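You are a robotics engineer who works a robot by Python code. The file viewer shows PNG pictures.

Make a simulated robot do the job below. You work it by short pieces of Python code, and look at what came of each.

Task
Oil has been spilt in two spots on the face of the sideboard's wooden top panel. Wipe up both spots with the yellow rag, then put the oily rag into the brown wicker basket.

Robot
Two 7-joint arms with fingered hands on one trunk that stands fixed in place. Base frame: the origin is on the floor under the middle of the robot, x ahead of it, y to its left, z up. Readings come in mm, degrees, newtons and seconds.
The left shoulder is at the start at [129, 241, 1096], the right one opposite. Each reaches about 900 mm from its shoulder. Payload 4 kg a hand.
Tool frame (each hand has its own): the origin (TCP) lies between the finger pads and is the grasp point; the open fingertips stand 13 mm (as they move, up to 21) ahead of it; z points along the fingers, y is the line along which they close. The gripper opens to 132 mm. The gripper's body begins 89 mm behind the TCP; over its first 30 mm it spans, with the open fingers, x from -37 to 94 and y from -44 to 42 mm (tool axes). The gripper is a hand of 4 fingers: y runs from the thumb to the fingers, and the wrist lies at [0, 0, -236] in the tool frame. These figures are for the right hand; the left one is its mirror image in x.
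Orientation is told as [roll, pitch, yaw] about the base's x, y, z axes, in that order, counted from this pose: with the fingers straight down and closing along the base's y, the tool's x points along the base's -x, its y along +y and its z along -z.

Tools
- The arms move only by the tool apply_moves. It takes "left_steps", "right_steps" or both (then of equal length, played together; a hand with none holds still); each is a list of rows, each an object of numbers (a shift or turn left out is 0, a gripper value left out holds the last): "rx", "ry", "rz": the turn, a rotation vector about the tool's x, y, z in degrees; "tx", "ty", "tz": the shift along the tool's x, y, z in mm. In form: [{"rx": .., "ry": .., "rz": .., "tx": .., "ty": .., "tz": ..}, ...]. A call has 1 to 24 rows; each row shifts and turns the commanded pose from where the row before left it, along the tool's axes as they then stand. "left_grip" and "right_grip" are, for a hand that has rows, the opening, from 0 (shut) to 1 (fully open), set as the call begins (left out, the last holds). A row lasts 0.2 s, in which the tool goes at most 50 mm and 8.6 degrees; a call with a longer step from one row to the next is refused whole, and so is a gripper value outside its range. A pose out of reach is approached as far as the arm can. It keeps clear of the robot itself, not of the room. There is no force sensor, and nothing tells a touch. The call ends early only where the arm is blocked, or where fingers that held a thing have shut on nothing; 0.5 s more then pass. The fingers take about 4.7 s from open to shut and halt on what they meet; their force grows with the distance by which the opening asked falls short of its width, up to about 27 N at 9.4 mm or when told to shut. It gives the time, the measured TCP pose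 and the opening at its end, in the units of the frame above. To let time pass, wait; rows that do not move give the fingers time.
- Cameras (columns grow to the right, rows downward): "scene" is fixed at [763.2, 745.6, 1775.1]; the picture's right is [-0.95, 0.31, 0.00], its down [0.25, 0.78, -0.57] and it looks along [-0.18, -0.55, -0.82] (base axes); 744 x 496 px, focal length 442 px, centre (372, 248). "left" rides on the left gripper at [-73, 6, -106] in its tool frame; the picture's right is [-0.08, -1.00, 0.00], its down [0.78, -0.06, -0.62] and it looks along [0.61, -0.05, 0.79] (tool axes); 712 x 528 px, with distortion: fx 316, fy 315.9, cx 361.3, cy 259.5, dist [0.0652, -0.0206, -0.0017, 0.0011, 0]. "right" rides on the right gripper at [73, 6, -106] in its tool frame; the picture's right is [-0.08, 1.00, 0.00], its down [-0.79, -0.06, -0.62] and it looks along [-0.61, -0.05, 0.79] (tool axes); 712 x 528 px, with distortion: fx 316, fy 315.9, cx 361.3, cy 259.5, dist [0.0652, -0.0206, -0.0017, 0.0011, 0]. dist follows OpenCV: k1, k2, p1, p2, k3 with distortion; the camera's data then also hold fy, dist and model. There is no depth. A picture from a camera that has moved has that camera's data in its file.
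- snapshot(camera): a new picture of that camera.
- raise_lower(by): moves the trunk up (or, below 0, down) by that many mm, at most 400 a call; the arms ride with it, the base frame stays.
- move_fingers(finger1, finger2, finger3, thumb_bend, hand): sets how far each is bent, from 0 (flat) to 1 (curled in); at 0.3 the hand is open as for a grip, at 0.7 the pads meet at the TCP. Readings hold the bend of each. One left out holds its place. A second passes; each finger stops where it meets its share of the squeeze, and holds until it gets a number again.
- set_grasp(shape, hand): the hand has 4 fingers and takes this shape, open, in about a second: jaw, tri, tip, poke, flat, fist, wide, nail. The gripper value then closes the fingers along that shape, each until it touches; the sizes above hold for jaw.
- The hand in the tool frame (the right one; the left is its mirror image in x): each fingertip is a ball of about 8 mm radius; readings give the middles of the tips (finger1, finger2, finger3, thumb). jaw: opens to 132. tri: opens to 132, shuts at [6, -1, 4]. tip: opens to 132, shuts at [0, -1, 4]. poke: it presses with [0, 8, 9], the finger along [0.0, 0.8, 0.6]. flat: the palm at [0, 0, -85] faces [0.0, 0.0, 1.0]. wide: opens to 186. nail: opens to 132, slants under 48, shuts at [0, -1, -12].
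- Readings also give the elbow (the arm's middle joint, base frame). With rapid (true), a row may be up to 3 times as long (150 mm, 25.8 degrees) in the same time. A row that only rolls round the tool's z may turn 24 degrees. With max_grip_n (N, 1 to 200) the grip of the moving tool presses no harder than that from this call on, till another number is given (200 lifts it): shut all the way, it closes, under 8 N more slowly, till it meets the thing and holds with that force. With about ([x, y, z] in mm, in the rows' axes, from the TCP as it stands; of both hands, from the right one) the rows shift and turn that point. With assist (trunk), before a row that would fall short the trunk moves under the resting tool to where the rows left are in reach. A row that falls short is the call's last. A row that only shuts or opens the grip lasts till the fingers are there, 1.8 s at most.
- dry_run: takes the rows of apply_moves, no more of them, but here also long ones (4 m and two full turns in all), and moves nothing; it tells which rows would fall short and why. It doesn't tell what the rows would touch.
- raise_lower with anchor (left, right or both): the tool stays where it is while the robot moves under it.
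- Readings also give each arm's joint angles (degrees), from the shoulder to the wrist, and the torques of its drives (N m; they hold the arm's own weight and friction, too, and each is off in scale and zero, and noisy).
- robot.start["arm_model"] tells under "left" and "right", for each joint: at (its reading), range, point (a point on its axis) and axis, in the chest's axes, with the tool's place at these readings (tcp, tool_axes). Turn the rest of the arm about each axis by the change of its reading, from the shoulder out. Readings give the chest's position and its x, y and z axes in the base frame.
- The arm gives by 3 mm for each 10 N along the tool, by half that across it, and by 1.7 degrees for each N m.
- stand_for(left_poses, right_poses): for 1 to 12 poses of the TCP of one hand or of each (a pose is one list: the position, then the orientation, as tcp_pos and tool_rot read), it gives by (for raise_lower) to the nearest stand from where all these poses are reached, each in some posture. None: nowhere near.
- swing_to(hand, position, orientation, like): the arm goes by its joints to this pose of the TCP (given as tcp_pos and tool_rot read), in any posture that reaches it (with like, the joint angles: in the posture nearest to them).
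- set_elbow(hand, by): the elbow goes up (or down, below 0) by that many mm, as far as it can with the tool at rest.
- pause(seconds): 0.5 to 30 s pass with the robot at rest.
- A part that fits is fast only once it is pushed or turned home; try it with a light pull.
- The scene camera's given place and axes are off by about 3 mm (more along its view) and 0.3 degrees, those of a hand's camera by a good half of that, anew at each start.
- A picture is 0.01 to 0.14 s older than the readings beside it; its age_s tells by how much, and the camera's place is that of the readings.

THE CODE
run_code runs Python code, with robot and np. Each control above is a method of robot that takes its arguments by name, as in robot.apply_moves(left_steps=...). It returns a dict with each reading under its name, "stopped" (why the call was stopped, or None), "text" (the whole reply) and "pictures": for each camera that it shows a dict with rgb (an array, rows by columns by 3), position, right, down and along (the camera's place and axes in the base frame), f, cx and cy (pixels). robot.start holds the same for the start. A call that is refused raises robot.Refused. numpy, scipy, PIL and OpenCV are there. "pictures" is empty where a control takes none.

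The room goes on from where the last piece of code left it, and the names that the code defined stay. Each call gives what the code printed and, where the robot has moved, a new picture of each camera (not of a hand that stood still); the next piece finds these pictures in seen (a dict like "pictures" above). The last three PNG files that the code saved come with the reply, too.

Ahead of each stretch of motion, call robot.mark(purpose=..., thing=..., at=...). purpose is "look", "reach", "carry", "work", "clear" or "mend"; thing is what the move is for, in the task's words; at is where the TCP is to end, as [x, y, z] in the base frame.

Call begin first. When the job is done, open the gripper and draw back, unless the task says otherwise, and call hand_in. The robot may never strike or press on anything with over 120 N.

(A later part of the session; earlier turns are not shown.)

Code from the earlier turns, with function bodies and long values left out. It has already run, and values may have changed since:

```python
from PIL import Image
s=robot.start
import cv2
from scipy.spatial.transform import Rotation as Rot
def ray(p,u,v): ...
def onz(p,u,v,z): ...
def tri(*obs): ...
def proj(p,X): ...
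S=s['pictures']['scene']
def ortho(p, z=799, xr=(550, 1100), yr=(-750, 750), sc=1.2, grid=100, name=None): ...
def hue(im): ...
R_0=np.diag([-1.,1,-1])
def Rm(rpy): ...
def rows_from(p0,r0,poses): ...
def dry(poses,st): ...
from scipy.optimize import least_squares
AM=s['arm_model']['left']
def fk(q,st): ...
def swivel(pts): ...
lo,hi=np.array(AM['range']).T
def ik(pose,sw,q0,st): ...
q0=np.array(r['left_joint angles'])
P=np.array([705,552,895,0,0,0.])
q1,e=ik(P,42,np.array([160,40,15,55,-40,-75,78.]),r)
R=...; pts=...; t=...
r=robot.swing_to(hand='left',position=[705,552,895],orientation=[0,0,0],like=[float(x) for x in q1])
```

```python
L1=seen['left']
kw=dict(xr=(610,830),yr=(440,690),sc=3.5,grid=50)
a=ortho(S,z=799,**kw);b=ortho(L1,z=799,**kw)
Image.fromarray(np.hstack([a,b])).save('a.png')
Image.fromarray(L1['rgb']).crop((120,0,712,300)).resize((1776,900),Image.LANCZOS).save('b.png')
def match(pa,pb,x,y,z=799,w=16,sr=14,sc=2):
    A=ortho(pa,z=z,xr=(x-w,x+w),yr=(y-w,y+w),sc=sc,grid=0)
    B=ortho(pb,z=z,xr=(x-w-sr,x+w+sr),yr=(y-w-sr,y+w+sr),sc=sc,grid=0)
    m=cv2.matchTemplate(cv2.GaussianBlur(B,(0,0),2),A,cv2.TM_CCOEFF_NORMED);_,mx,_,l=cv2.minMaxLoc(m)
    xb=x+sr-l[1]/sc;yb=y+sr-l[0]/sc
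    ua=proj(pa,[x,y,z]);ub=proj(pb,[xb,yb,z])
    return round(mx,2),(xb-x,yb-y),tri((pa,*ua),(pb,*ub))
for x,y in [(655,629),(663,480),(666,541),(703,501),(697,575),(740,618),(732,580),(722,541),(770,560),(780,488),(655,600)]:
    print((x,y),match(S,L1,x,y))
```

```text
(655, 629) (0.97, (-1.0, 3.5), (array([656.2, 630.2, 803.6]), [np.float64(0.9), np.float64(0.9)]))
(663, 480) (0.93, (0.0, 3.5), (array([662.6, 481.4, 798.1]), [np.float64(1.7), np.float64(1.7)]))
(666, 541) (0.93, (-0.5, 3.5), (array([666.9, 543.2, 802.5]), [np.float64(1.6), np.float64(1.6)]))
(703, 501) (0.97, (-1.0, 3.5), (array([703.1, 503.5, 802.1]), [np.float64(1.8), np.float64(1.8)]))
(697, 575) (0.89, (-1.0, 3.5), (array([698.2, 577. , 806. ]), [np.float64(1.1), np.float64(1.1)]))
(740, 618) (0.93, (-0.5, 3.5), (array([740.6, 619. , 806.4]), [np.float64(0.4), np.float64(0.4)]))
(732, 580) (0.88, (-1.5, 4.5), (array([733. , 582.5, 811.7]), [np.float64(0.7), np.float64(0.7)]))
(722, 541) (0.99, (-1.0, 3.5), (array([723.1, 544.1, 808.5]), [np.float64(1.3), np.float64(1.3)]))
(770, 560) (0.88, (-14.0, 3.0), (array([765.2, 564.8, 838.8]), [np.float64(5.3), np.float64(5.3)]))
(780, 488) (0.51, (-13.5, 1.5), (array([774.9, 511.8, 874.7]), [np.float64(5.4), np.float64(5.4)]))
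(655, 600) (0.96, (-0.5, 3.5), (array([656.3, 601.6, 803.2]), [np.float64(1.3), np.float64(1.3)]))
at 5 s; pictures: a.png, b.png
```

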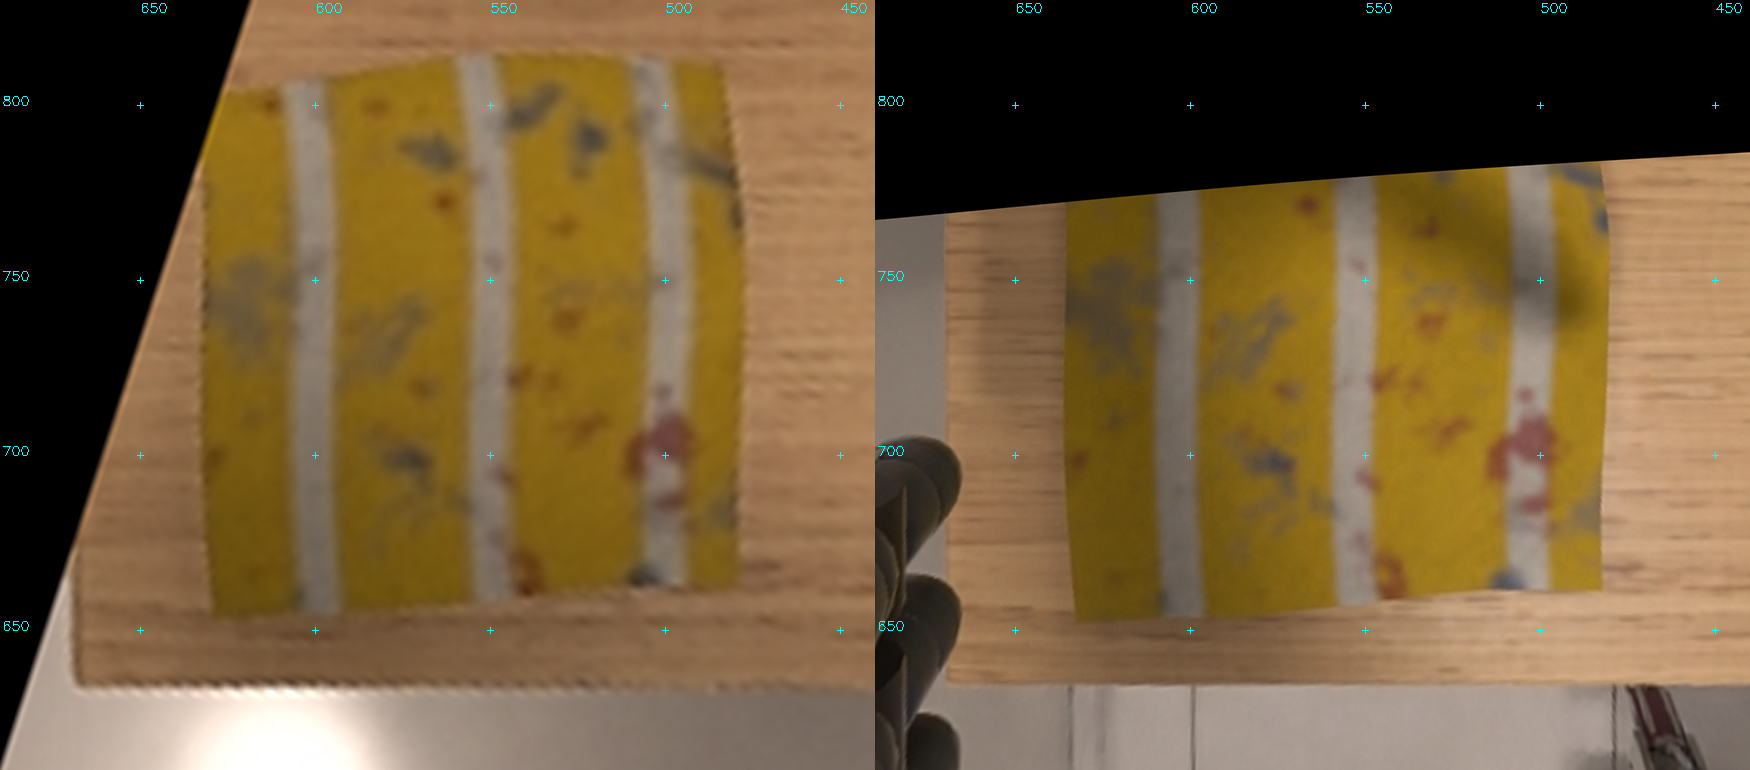

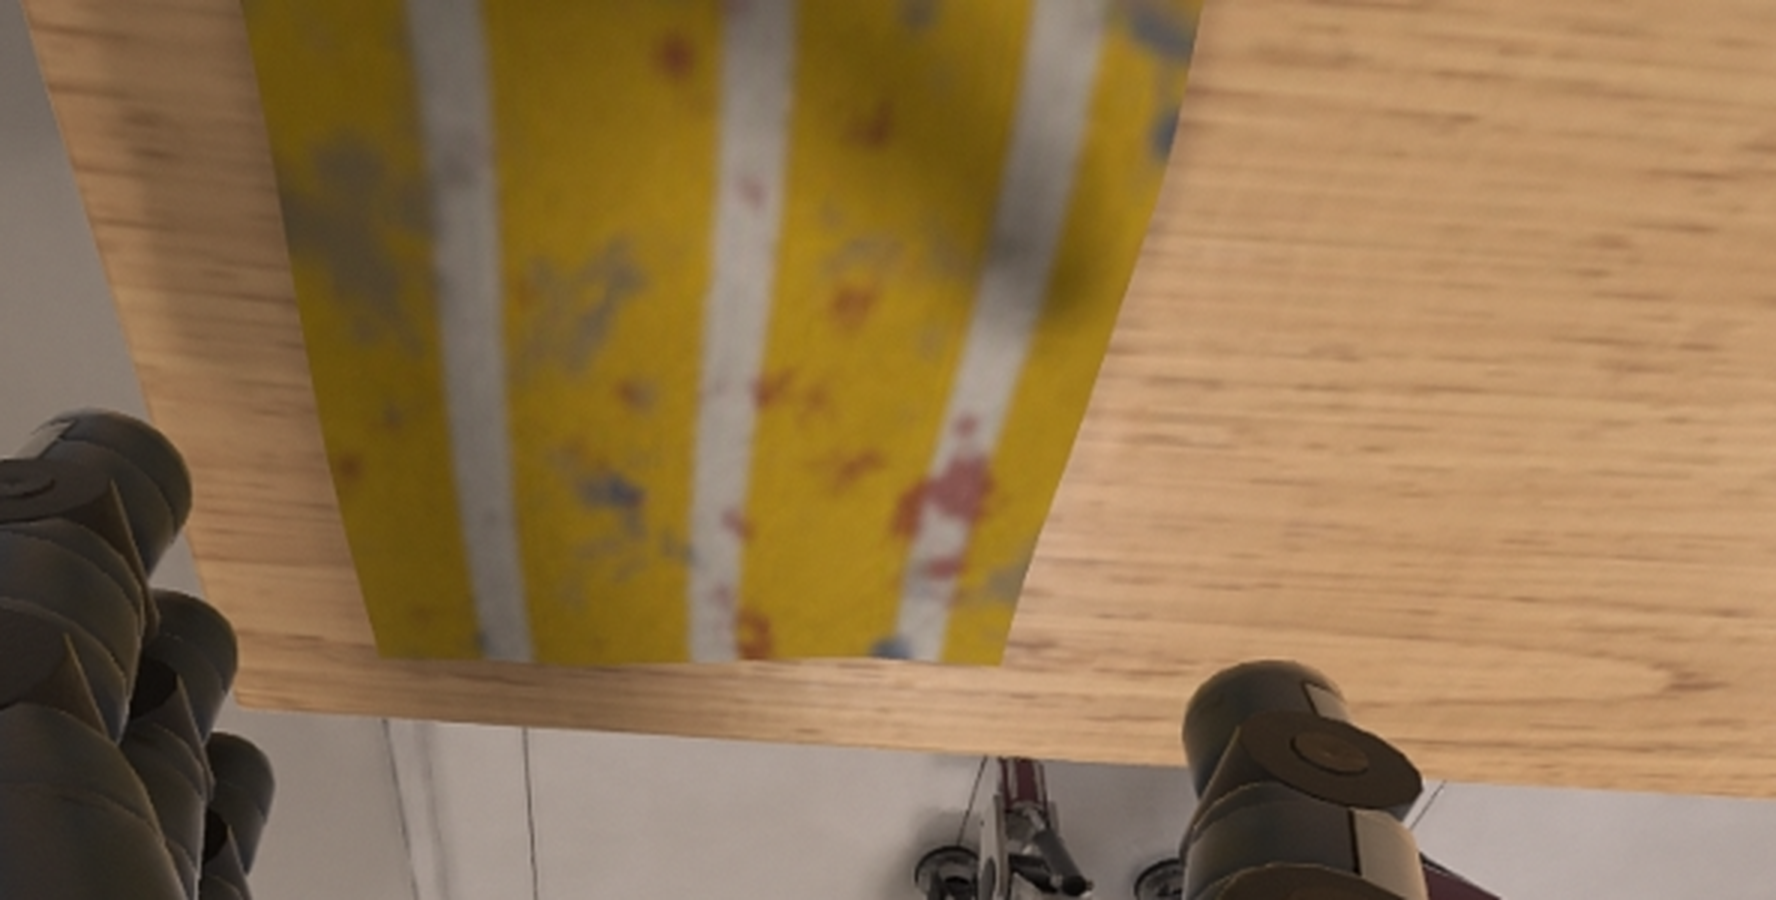

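```python
from scipy.spatial.transform import Slerp
from scipy.interpolate import PchipInterpolator
def show(r):
    print(r['time_s'],'stop',r['stopped'],'tcp',r['left_tcp_pos'],r['left_tool_rot'],'open',r['left_opening'],r['left_bend'])
    print('  tips',r['left_fingertips']);print('  q',r['left_joint angles'],'tau',r['left_joint torques'],'elbow',r['left_elbow'],'chest',r['chest position'])
    for l in r['text'].split('\n'):
        if not l.startswith(('left_','right_','time_s','chest','trunk')): print('  !',l)
def cur(r): return np.r_[r['left_tcp_pos'],r['left_tool_rot']]
def mkrows(start,poses): return rows_from(start[:3],Rm(start[3:]),[(q[:3],Rm(q[3:])) for q in poses])
def smooth(way,n,ease=0.7):
    W=np.array(way,float);d=np.r_[0,np.cumsum(np.maximum(np.linalg.norm(np.diff(W[:,:3],axis=0),axis=1),3*np.linalg.norm(np.diff(W[:,3:],axis=0),axis=1)))]
    f=PchipInterpolator(d/d[-1],W);t=np.arange(1,n+1)/n
    return f(ease*(0.5-0.5*np.cos(np.pi*t))+(1-ease)*t)
c=cur(r)
poses=smooth([c,[728,557,858,0,0,0],[733,558,827,0,0,0]],9)
r=robot.apply_moves(left_steps=mkrows(c,poses),left_grip=0.55);show(r)
cmd=poses[-1].copy()
```

```text
7.9 stop None tcp [731.5, 557.1, 830.7] [0.1, -0.4, -0.1] open 72.0 [0.48, 0.48, 0.48, 0.49]
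  tips [[-22.9, 43.3, 5.0], [-0.3, 43.7, 4.3], [23.2, 44.3, 4.9], [0.0, -46.3, 2.5]]
  q [146.5, 38.8, 19.7, 42.6, -35.6, -75.0, 72.9] tau [18.74, -5.03, 3.1, -6.03, 0.01, 0.06, -0.01] elbow [434.3, 448.0, 1122.7] chest [161.5, -0.9, 1036.7]
  ! left joints allow a turn about the tool's z of: [250.0, -110.0]
at 8 s; pictures: scene, left
```

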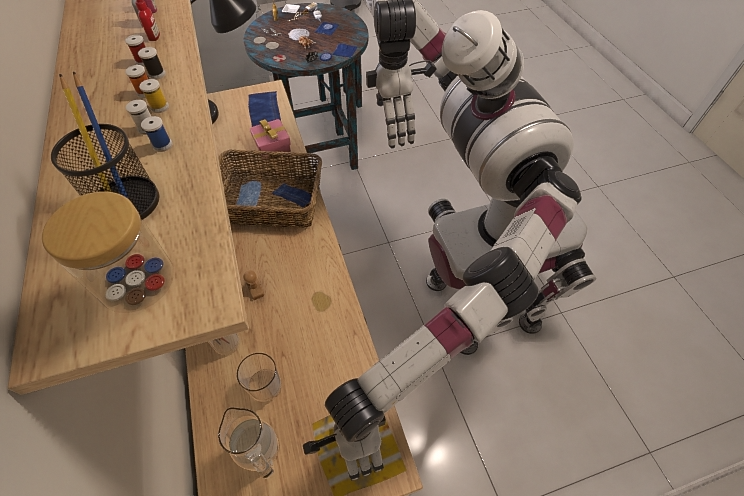

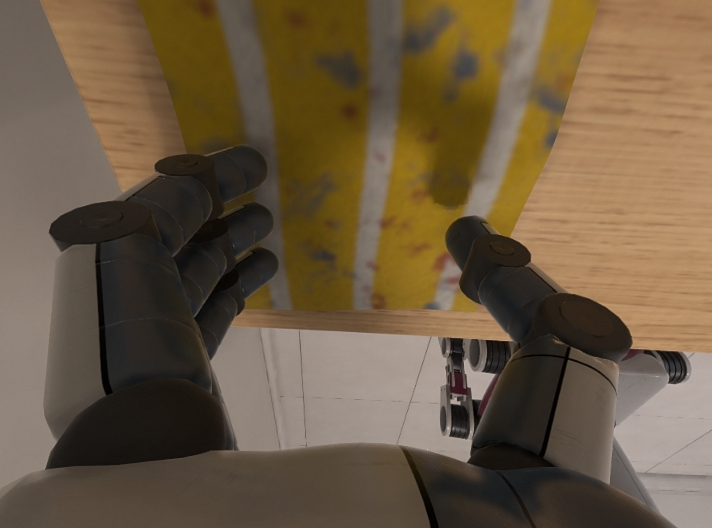

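```python
L2=seen['left']
cmd=np.array([732,557.3,830.4,0.1,-0.2,0.1])
for x,y in [(655,632),(663,484),(666,544),(703,504),(697,578),(732,583),(722,544),(750,540),(655,600),(755,560),(650,500),(650,560),(740,460),(750,650),(720,455)]:
    print((x,y),match(L1,L2,x,y,w=13,sr=7,sc=5))
```

```text
(655, 632) (0.34, (7.0, 7.0), (array([650.9, 639.7, 789.7]), [np.float64(4.6), np.float64(4.6)]))
(663, 484) (0.35, (0.6000000000000227, 0.0), (array([662.4, 483.5, 797.9]), [np.float64(0.1), np.float64(0.1)]))
(666, 544) (0.92, (0.0, 0.39999999999997726), (array([665.9, 544.2, 798.9]), [np.float64(0.2), np.float64(0.2)]))
(703, 504) (0.31, (-1.0, 0.8000000000000114), (array([703.5, 505. , 800.8]), [np.float64(0.6), np.float64(0.6)]))
(697, 578) (0.96, (-0.20000000000004547, 0.20000000000004547), (array([697.3, 578. , 799.6]), [np.float64(0.1), np.float64(0.1)]))
(732, 583) (0.93, (-0.39999999999997726, 0.0), (array([732.3, 582.8, 800.5]), [np.float64(0.0), np.float64(0.0)]))
(722, 544) (0.98, (-0.39999999999997726, 0.0), (array([722.4, 544.1, 800.3]), [np.float64(0.0), np.float64(0.0)]))
(750, 540) (0.94, (0.0, 0.20000000000004547), (array([749.9, 540.1, 798.8]), [np.float64(0.1), np.float64(0.1)]))
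(655, 600) (0.88, (0.20000000000004547, 0.20000000000004547), (array([654.8, 600.2, 798.6]), [np.float64(0.1), np.float64(0.1)]))
(755, 560) (0.97, (-0.39999999999997726, -0.20000000000004547), (array([755.2, 559.9, 800.8]), [np.float64(0.1), np.float64(0.1)]))
(650, 500) (0.8, (0.0, 0.19999999999998863), (array([650. , 500.1, 799. ]), [np.float64(0.1), np.float64(0.1)]))
(650, 560) (0.93, (0.20000000000004547, 0.0), (array([649.8, 560. , 798.6]), [np.float64(0.0), np.float64(0.0)]))
(740, 460) (0.96, (-0.20000000000004547, 0.6000000000000227), (array([739.7, 460. , 798.5]), [np.float64(0.3), np.float64(0.3)]))
(750, 650) (0.49, (-7.0, -7.0), (array([751. , 638.2, 815.3]), [np.float64(4.3), np.float64(4.3)]))
(720, 455) (0.74, (-0.20000000000004547, -1.8000000000000114), (array([721.2, 456. , 801.9]), [np.float64(0.6), np.float64(0.6)]))
at 8 s; pictures: none, as the robot has not moved
```

```python
def go(poses,**kw):
    global cmd,r
    poses=[np.array(p,float) for p in poses]
    r=robot.apply_moves(left_steps=mkrows(cmd,poses),**kw);cmd=poses[-1].copy();print('cmd',cmd.round(1));show(r);return r
go(smooth([cmd,[733,559,809.7,1.3,0,0]],4));
```

```text
cmd [733.  559.  809.7   1.3   0.    0. ]
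9.1 stop None tcp [732.4, 558.0, 815.1] [1.2, -0.3, 0.1] open 71.6 [0.48, 0.48, 0.48, 0.5]
  tips [[-22.9, 43.3, 5.0], [-0.3, 43.7, 4.3], [23.2, 44.3, 4.9], [0.0, -46.3, 2.5]]
  q [144.5, 38.3, 19.4, 42.3, -35.5, -73.1, 73.0] tau [14.69, -4.09, 2.1, -4.35, -0.09, 0.39, 0.0] elbow [441.2, 447.5, 1119.9] chest [159.9, -2.3, 1037.0]
  ! left joints allow a turn about the tool's z of: [250.0, -110.0]
at 9 s; pictures: scene, left
```

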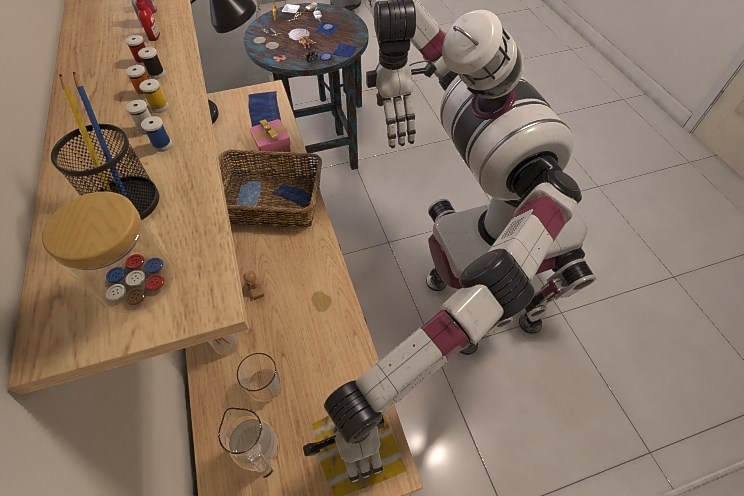

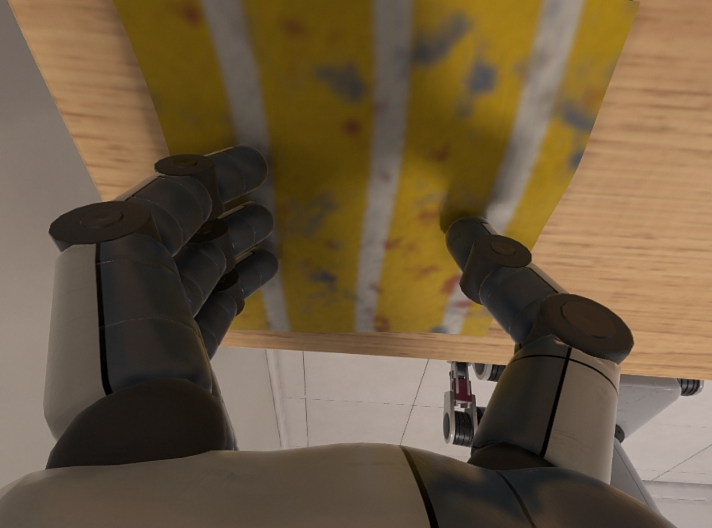

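```python
go([cmd]*13,left_grip=0.0);
```

```text
cmd [733.  559.  809.7   1.3   0.    0. ]
15.6 stop None tcp [733.6, 558.6, 812.7] [1.3, -0.3, 0.0] open 10.3 [0.79, 0.75, 0.79, 0.6]
  tips [[-23.8, -12.8, -2.4], [0.6, -3.1, 2.6], [22.6, -13.4, -2.0], [0.5, -20.8, -0.4]]
  q [144.6, 38.4, 19.3, 42.6, -35.6, -72.9, 73.1] tau [17.13, -4.22, 2.16, -5.23, -0.14, 0.19, 0.02] elbow [441.2, 447.5, 1119.9] chest [160.4, -2.0, 1036.7]
  ! left joints allow a turn about the tool's z of: [250.0, -110.0]
at 16 s; pictures: scene, left
```

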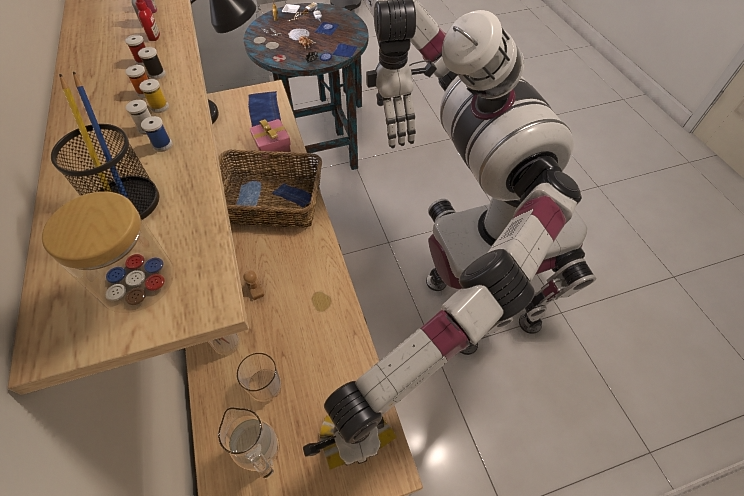

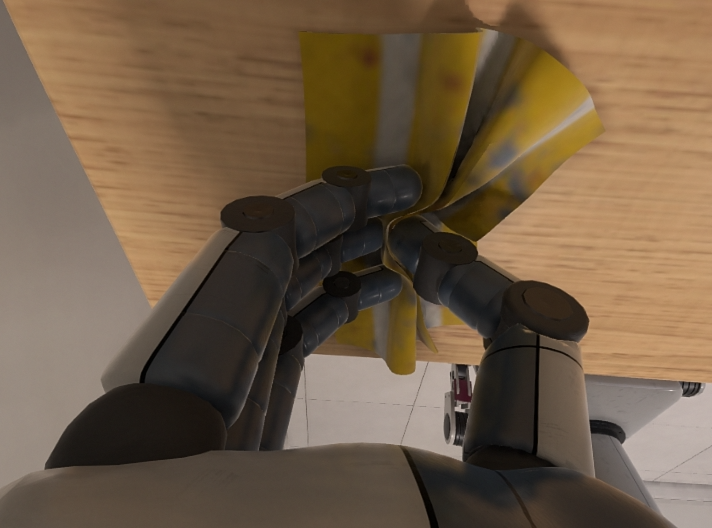

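```python
Image.fromarray(seen['left']['rgb']).crop((250,0,650,400)).resize((1200,1200),Image.LANCZOS).save('a.png')
def dry(poses):
    return robot.dry_run(left_steps=mkrows(cmd,[np.array(p,float) for p in poses]))['text']
print(dry([[731,545,838,0,0,0],[725,420,840,0,0,0],[722,310,832,0,0,0],[722,270,808,0,0,0],[722,140,808,0,0,0],[745,140,808,0,0,0],[700,140,808,0,0,0],[715,120,900,-5,-10,0],[725,50,980,-10,-18,0],[765,-145,980,-18,-25,0],[775,-150,900,-15,-22,0]]))
```

```text
every row is in reach
left fingertips at the last pose, as now bent (base frame): [[794.0, -162.0, 914.0], [776.0, -154.0, 898.0], [752.0, -162.0, 897.0], [773.0, -170.0, 905.0]]
at 16 s; pictures: scene, a.png
```

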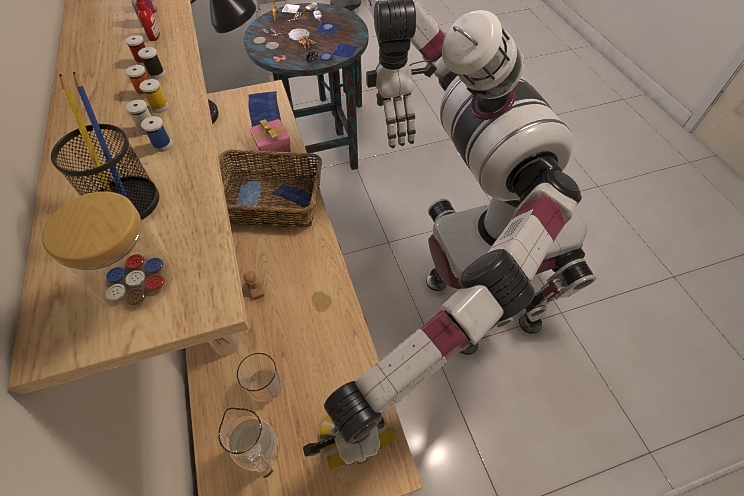

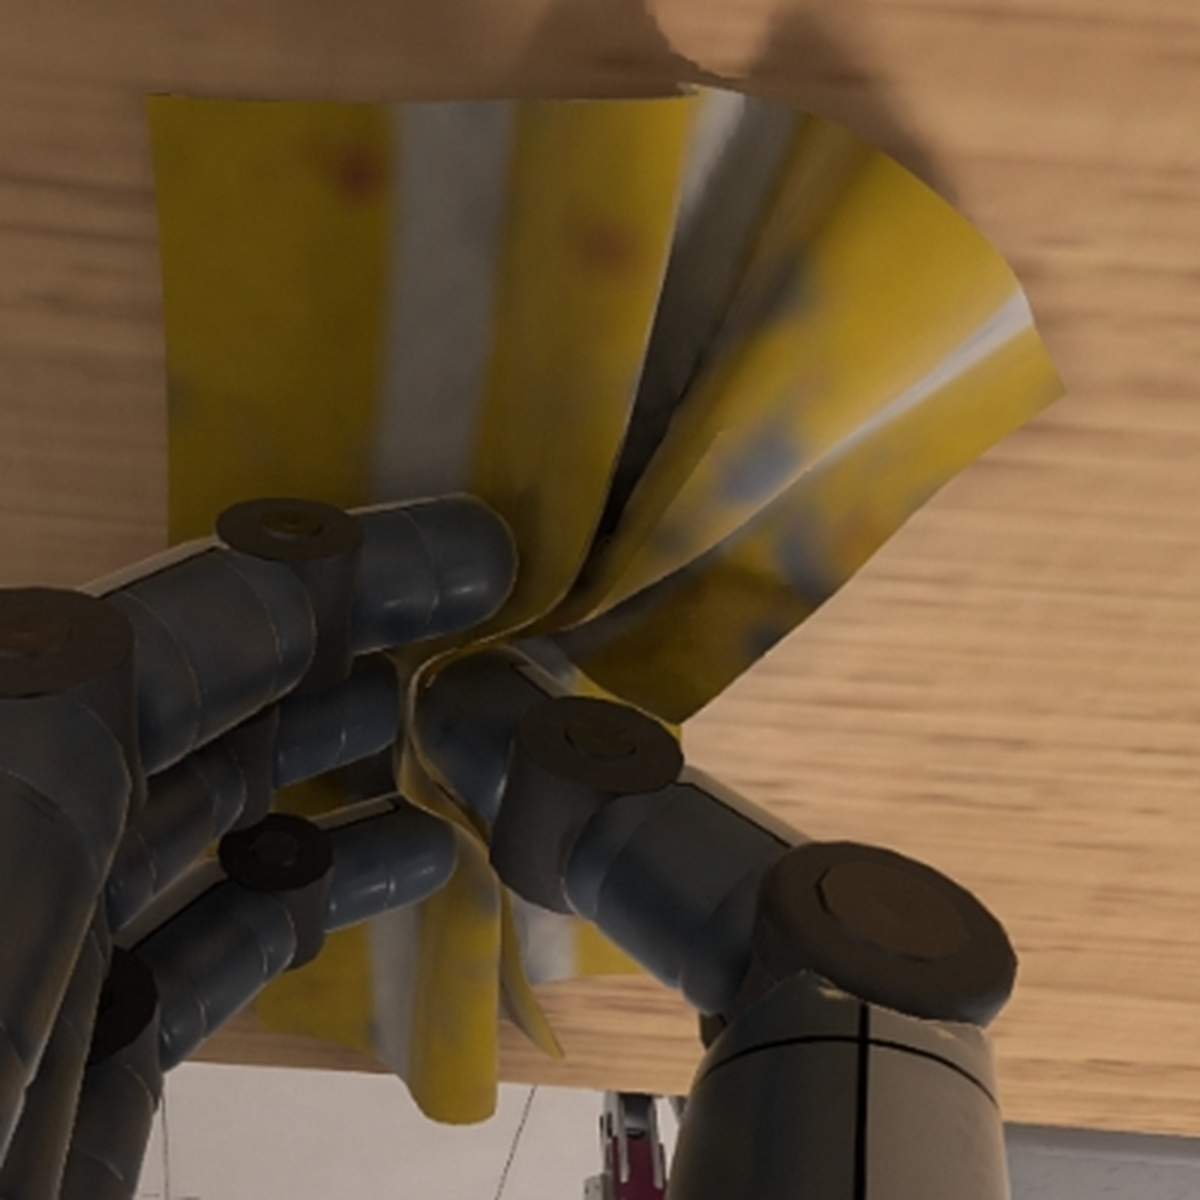

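```python
robot.mark(purpose="carry",thing="yellow rag",at=[722,305,828])
go(smooth([cmd,[731,540,834,1,0,0],[725,420,838,1,0,0],[722,305,828,1,0,0]],12));
L3=seen['left'];S3=seen['scene']
ortho(S3,xr=(600,1080),yr=(0,720),sc=2,grid=50,name='a.png')
ortho(L3,xr=(620,820),yr=(100,450),sc=4,grid=50,name='b.png');
```

```text
cmd [722. 305. 828.   1.   0.   0.]
18.5 stop None tcp [722.0, 304.1, 826.9] [0.8, -0.1, -0.2] open 7.8 [0.79, 0.73, 0.79, 0.62]
  tips [[-23.8, -12.8, -2.4], [0.2, -0.9, 3.5], [22.6, -13.4, -2.0], [-0.3, -17.6, 0.4]]
  q [159.2, 23.0, 20.8, 78.9, -37.2, -59.2, 107.2] tau [18.85, -2.2, 4.2, -5.96, 0.09, 0.07, -0.02] elbow [445.3, 365.7, 1204.4] chest [160.9, 0.8, 1036.5]
  ! left joints allow a turn about the tool's z of: [290.0, -110.0]
at 19 s; pictures: scene, left, a.png, b.png
```

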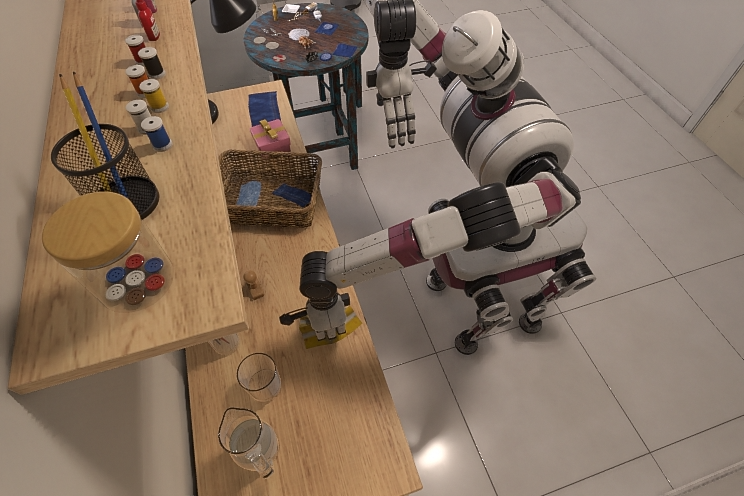

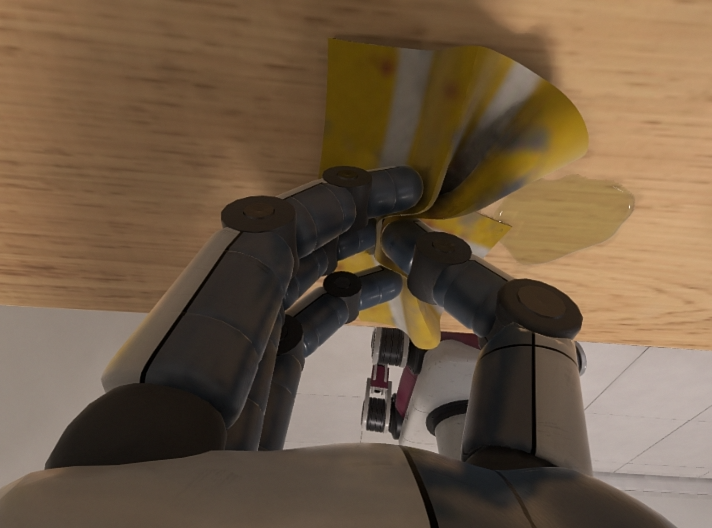

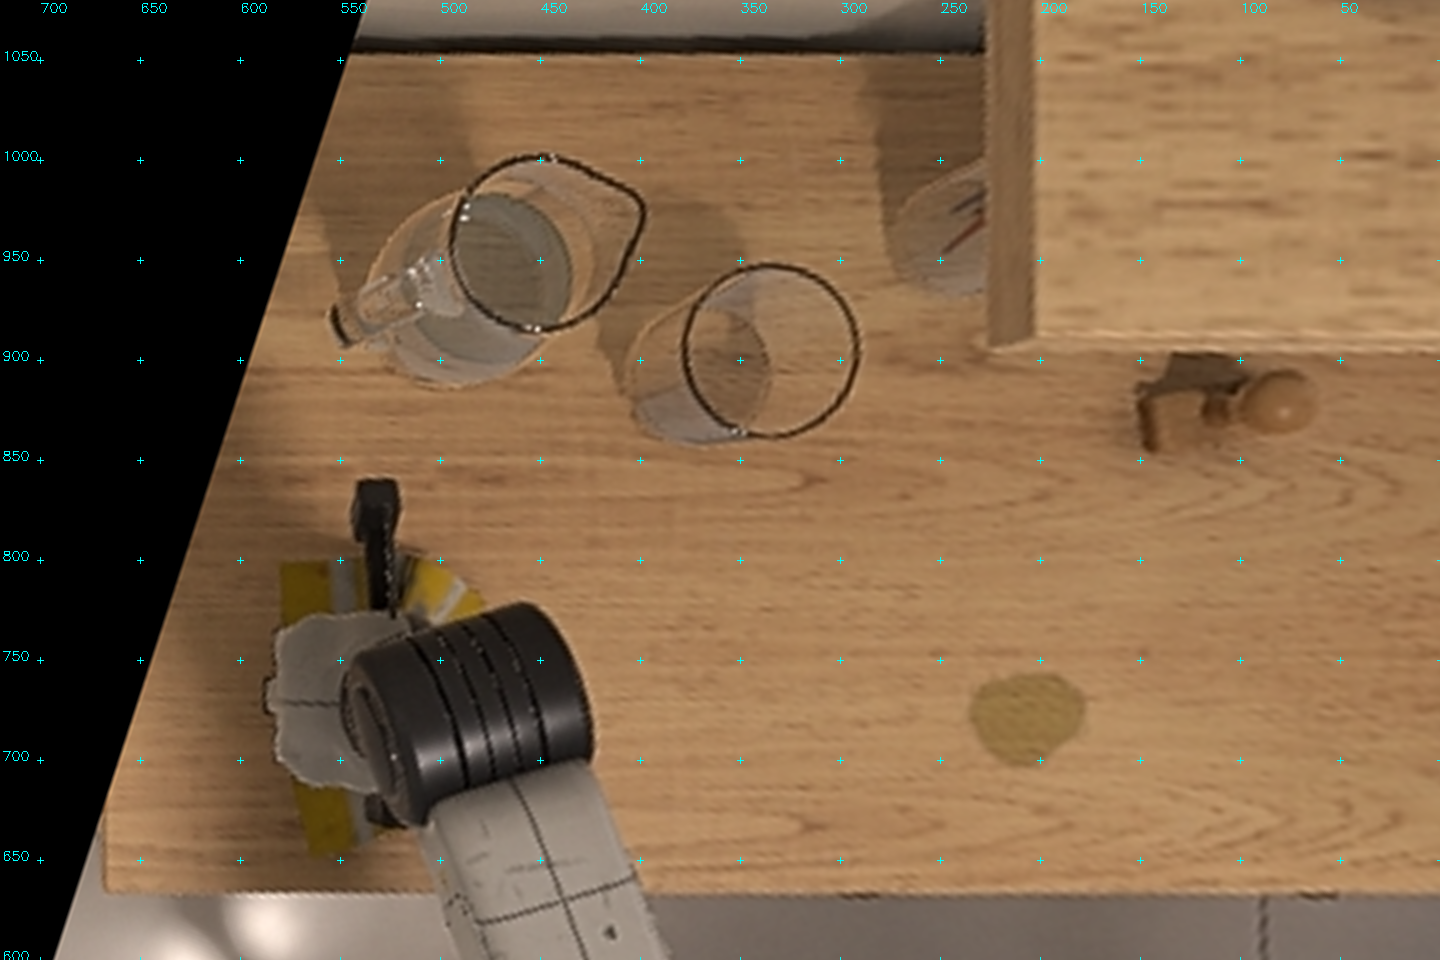

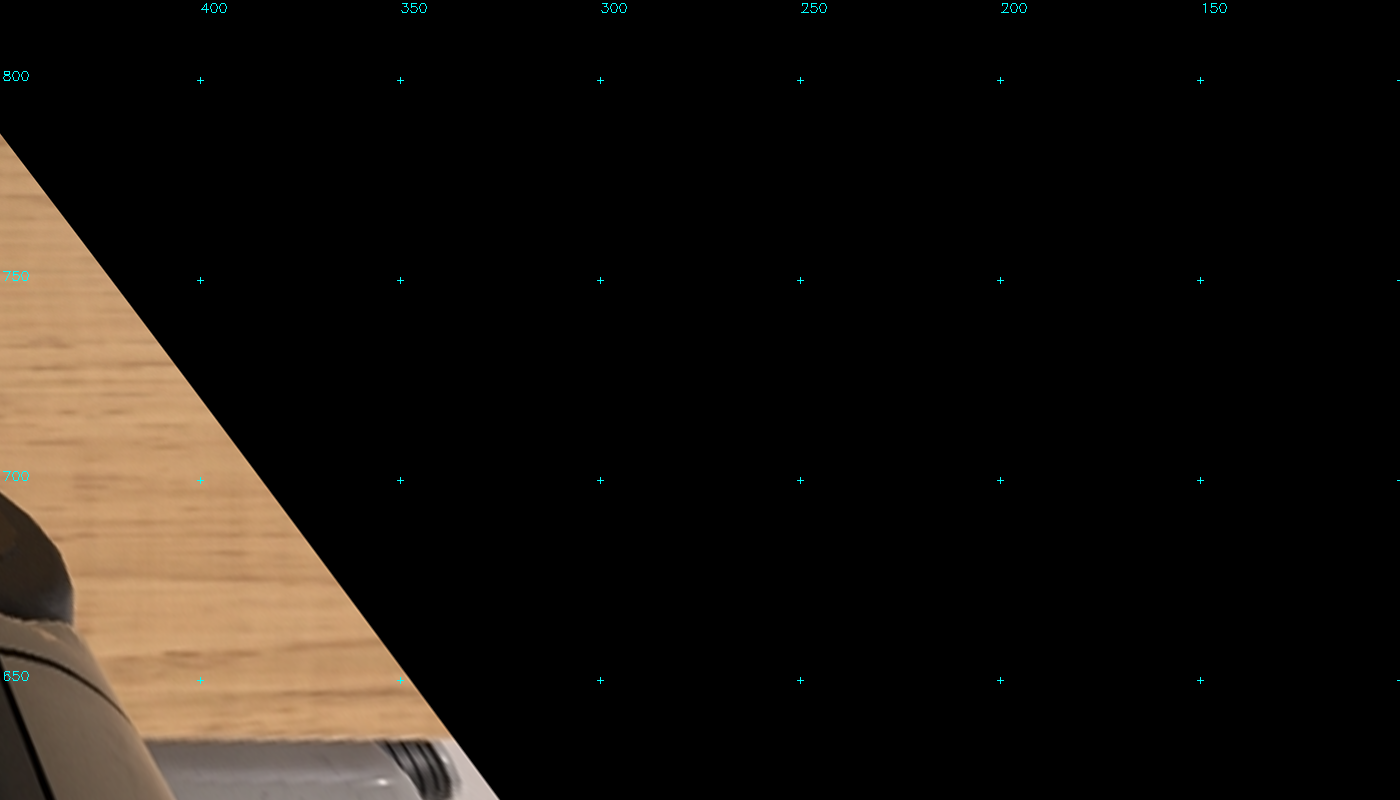

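```python
L3=seen['left'];S3=seen['scene']
im=ortho(S3,xr=(600,1080),yr=(0,720),sc=2,grid=0)
h=hue(im);Image.fromarray(np.clip((h-0.525)*1500+100,0,255).astype(np.uint8)).save('a.png')
ortho(L3,xr=(620,820),yr=(100,450),sc=4,grid=50,name='b.png');
Image.fromarray(L3['rgb']).crop((440,130,712,310)).resize((1632,1080),Image.LANCZOS).save('c.png')
```

```text
at 19 s; pictures: a.png, b.png, c.png
```

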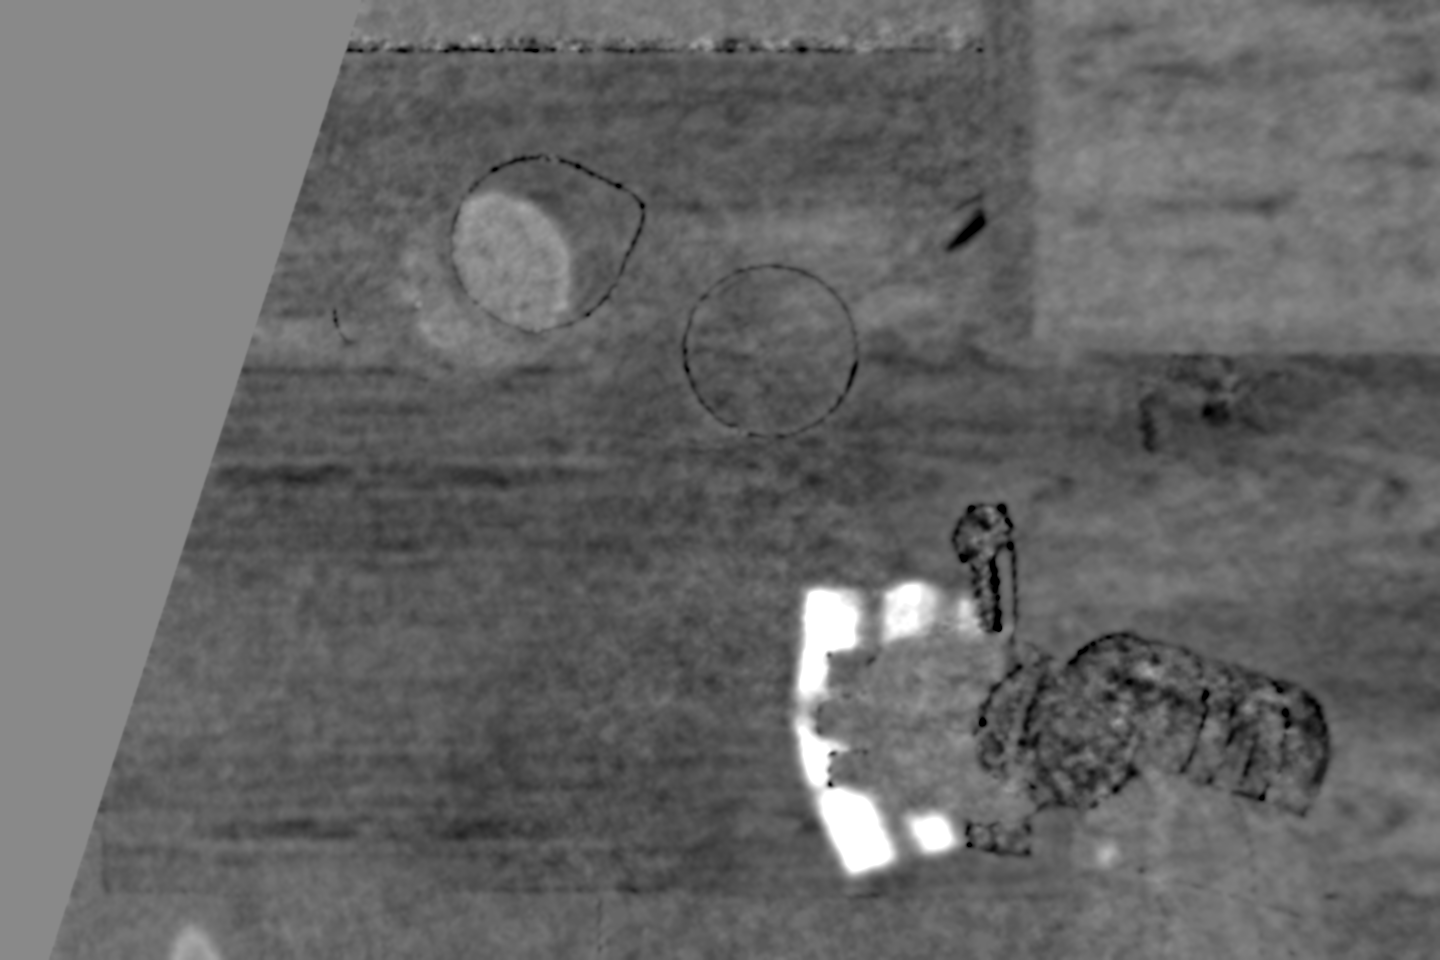

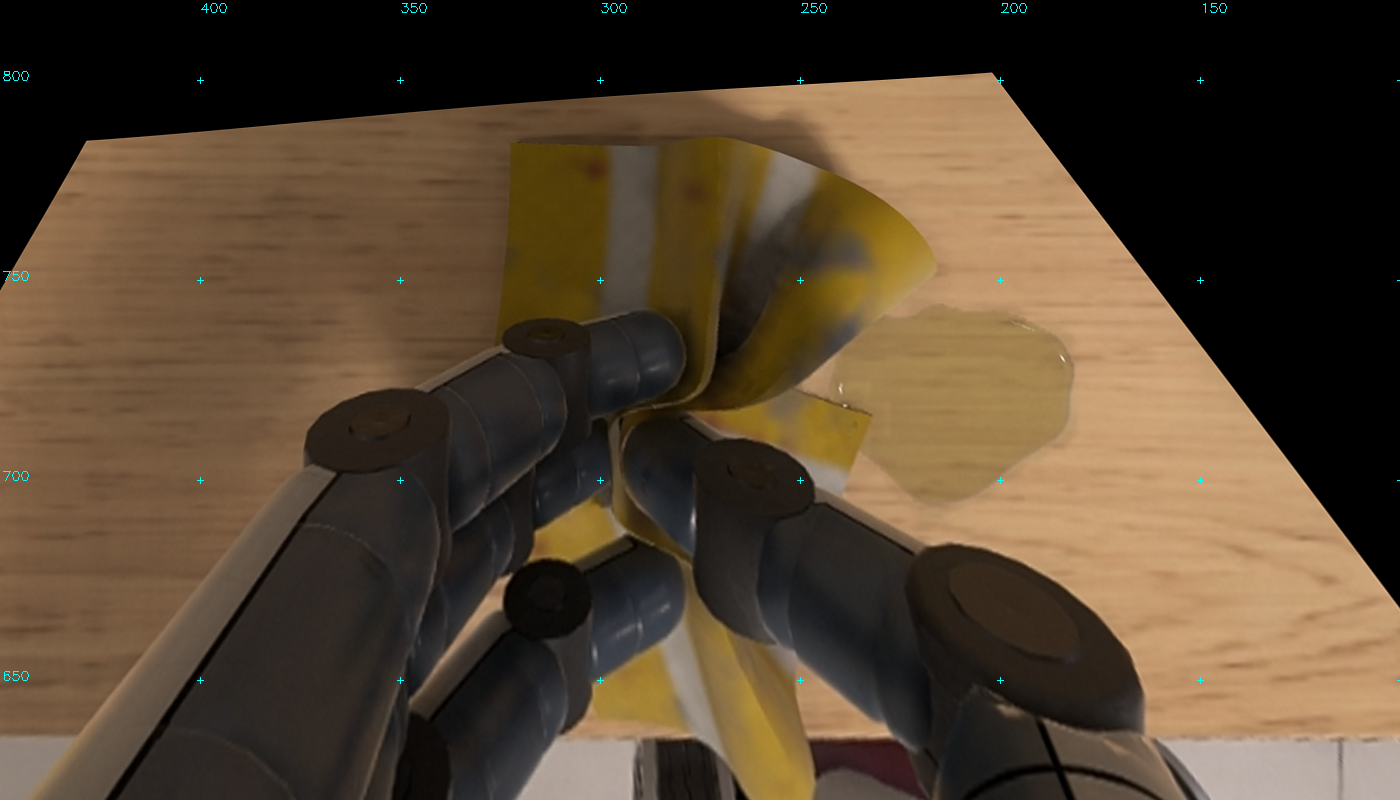

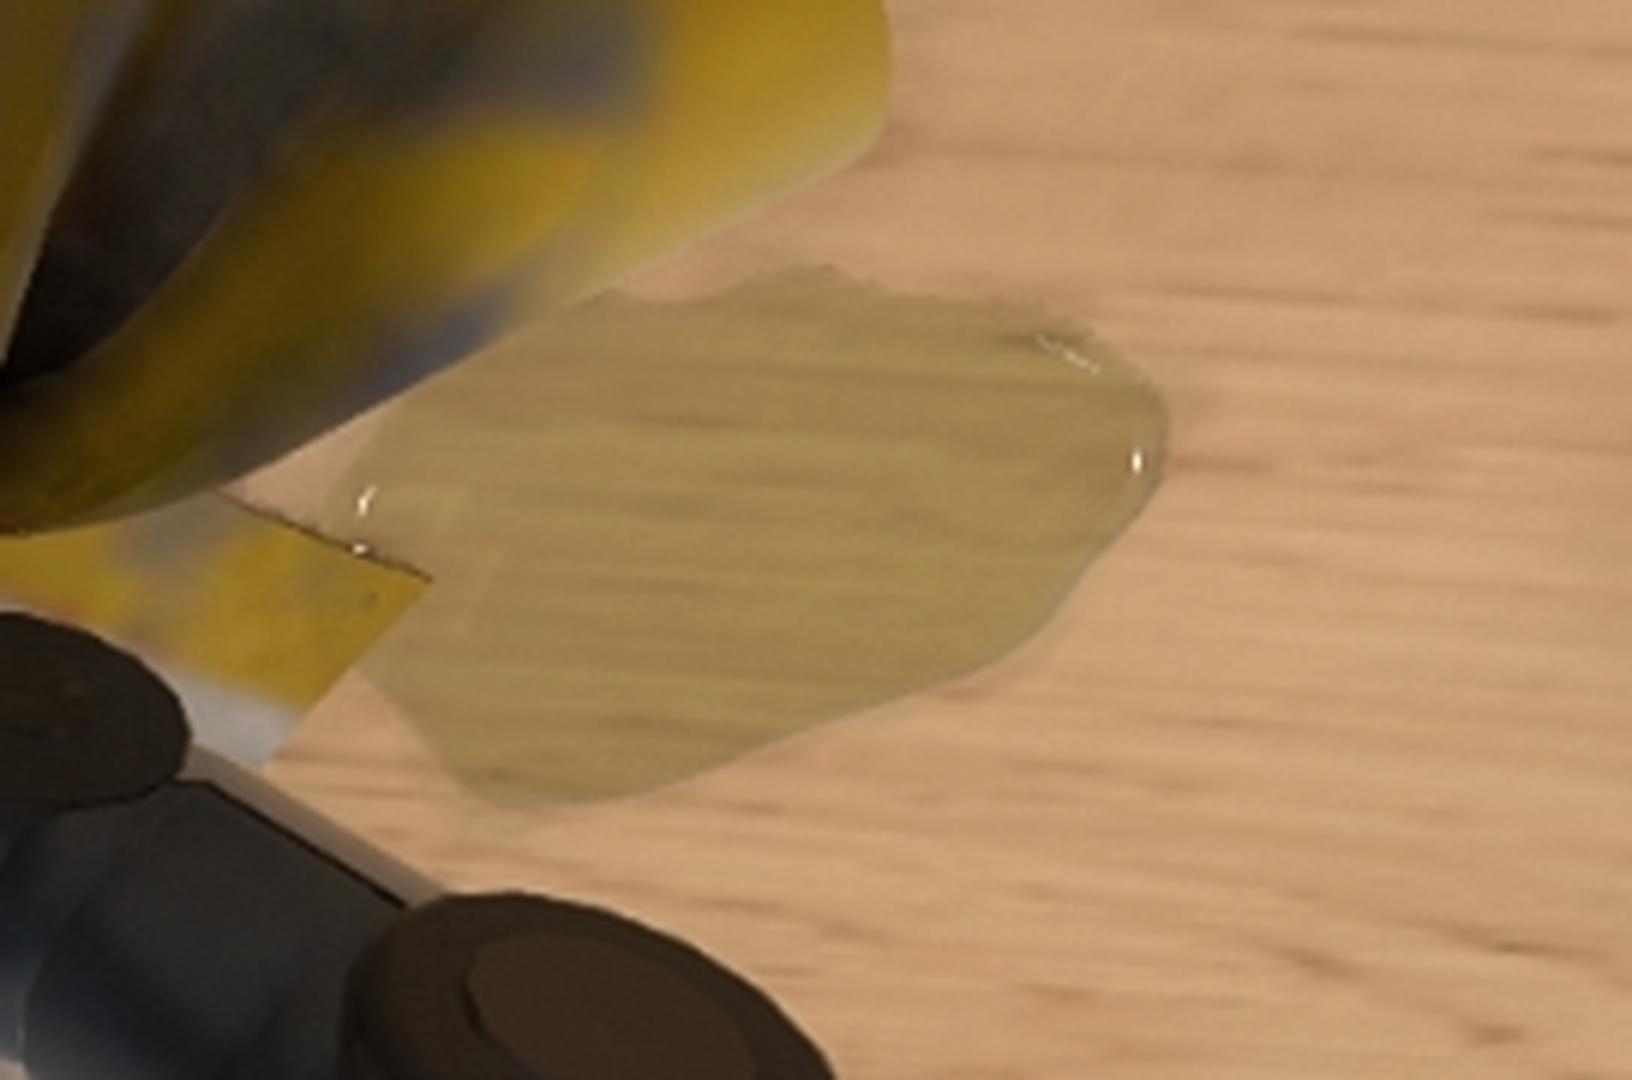

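```python
robot.mark(purpose="work",thing="oil spot",at=[720,135,809])
poses=[[721,298,822,1,0,0],[720,288,814,1,0,0],[720,277,809.5,1,0,0]]+[[720,y,809,1,0,0] for y in np.linspace(267,139,14)]+[[720,135,809,1,0,0]]
go(poses);
def look(xr=(620,820),yr=(0,350)):
    global Ls,Ss
    Ss=robot.snapshot(camera='scene')['pictures']['scene'];Ls=robot.snapshot(camera='left')['pictures']['left']
    a=ortho(Ss,xr=xr,yr=yr,sc=3,grid=50);b=ortho(Ls,xr=xr,yr=yr,sc=3,grid=50)
    def hh(p):
        h=hue(ortho(p,xr=xr,yr=yr,sc=3,grid=0));h=cv2.GaussianBlur(h,(0,0),2);return np.repeat(np.clip((h-0.525)*1800+100,0,255).astype(np.uint8)[...,None],3,2)
    Image.fromarray(np.vstack([np.hstack([a,hh(Ss)]),np.hstack([b,hh(Ls)])])).save('a.png')
look()
```

```text
cmd [720. 135. 809.   1.   0.   0.]
22.5 stop None tcp [721.3, 136.1, 813.7] [0.8, -0.2, -0.1] open 8.3 [0.79, 0.73, 0.79, 0.62]
  tips [[-23.8, -12.8, -2.4], [-0.2, 0.0, 3.6], [22.6, -13.4, -2.0], [-0.3, -17.6, 0.4]]
  q [156.4, 5.3, 26.7, 77.6, -30.8, -56.4, 120.8] tau [15.07, -0.52, 4.14, -3.23, 0.58, 0.56, 0.04] elbow [471.0, 257.8, 1206.5] chest [160.1, -1.1, 1035.3]
  ! left joints allow a turn about the tool's z of: [310.0, -80.0]
at 23 s; pictures: scene, left
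```

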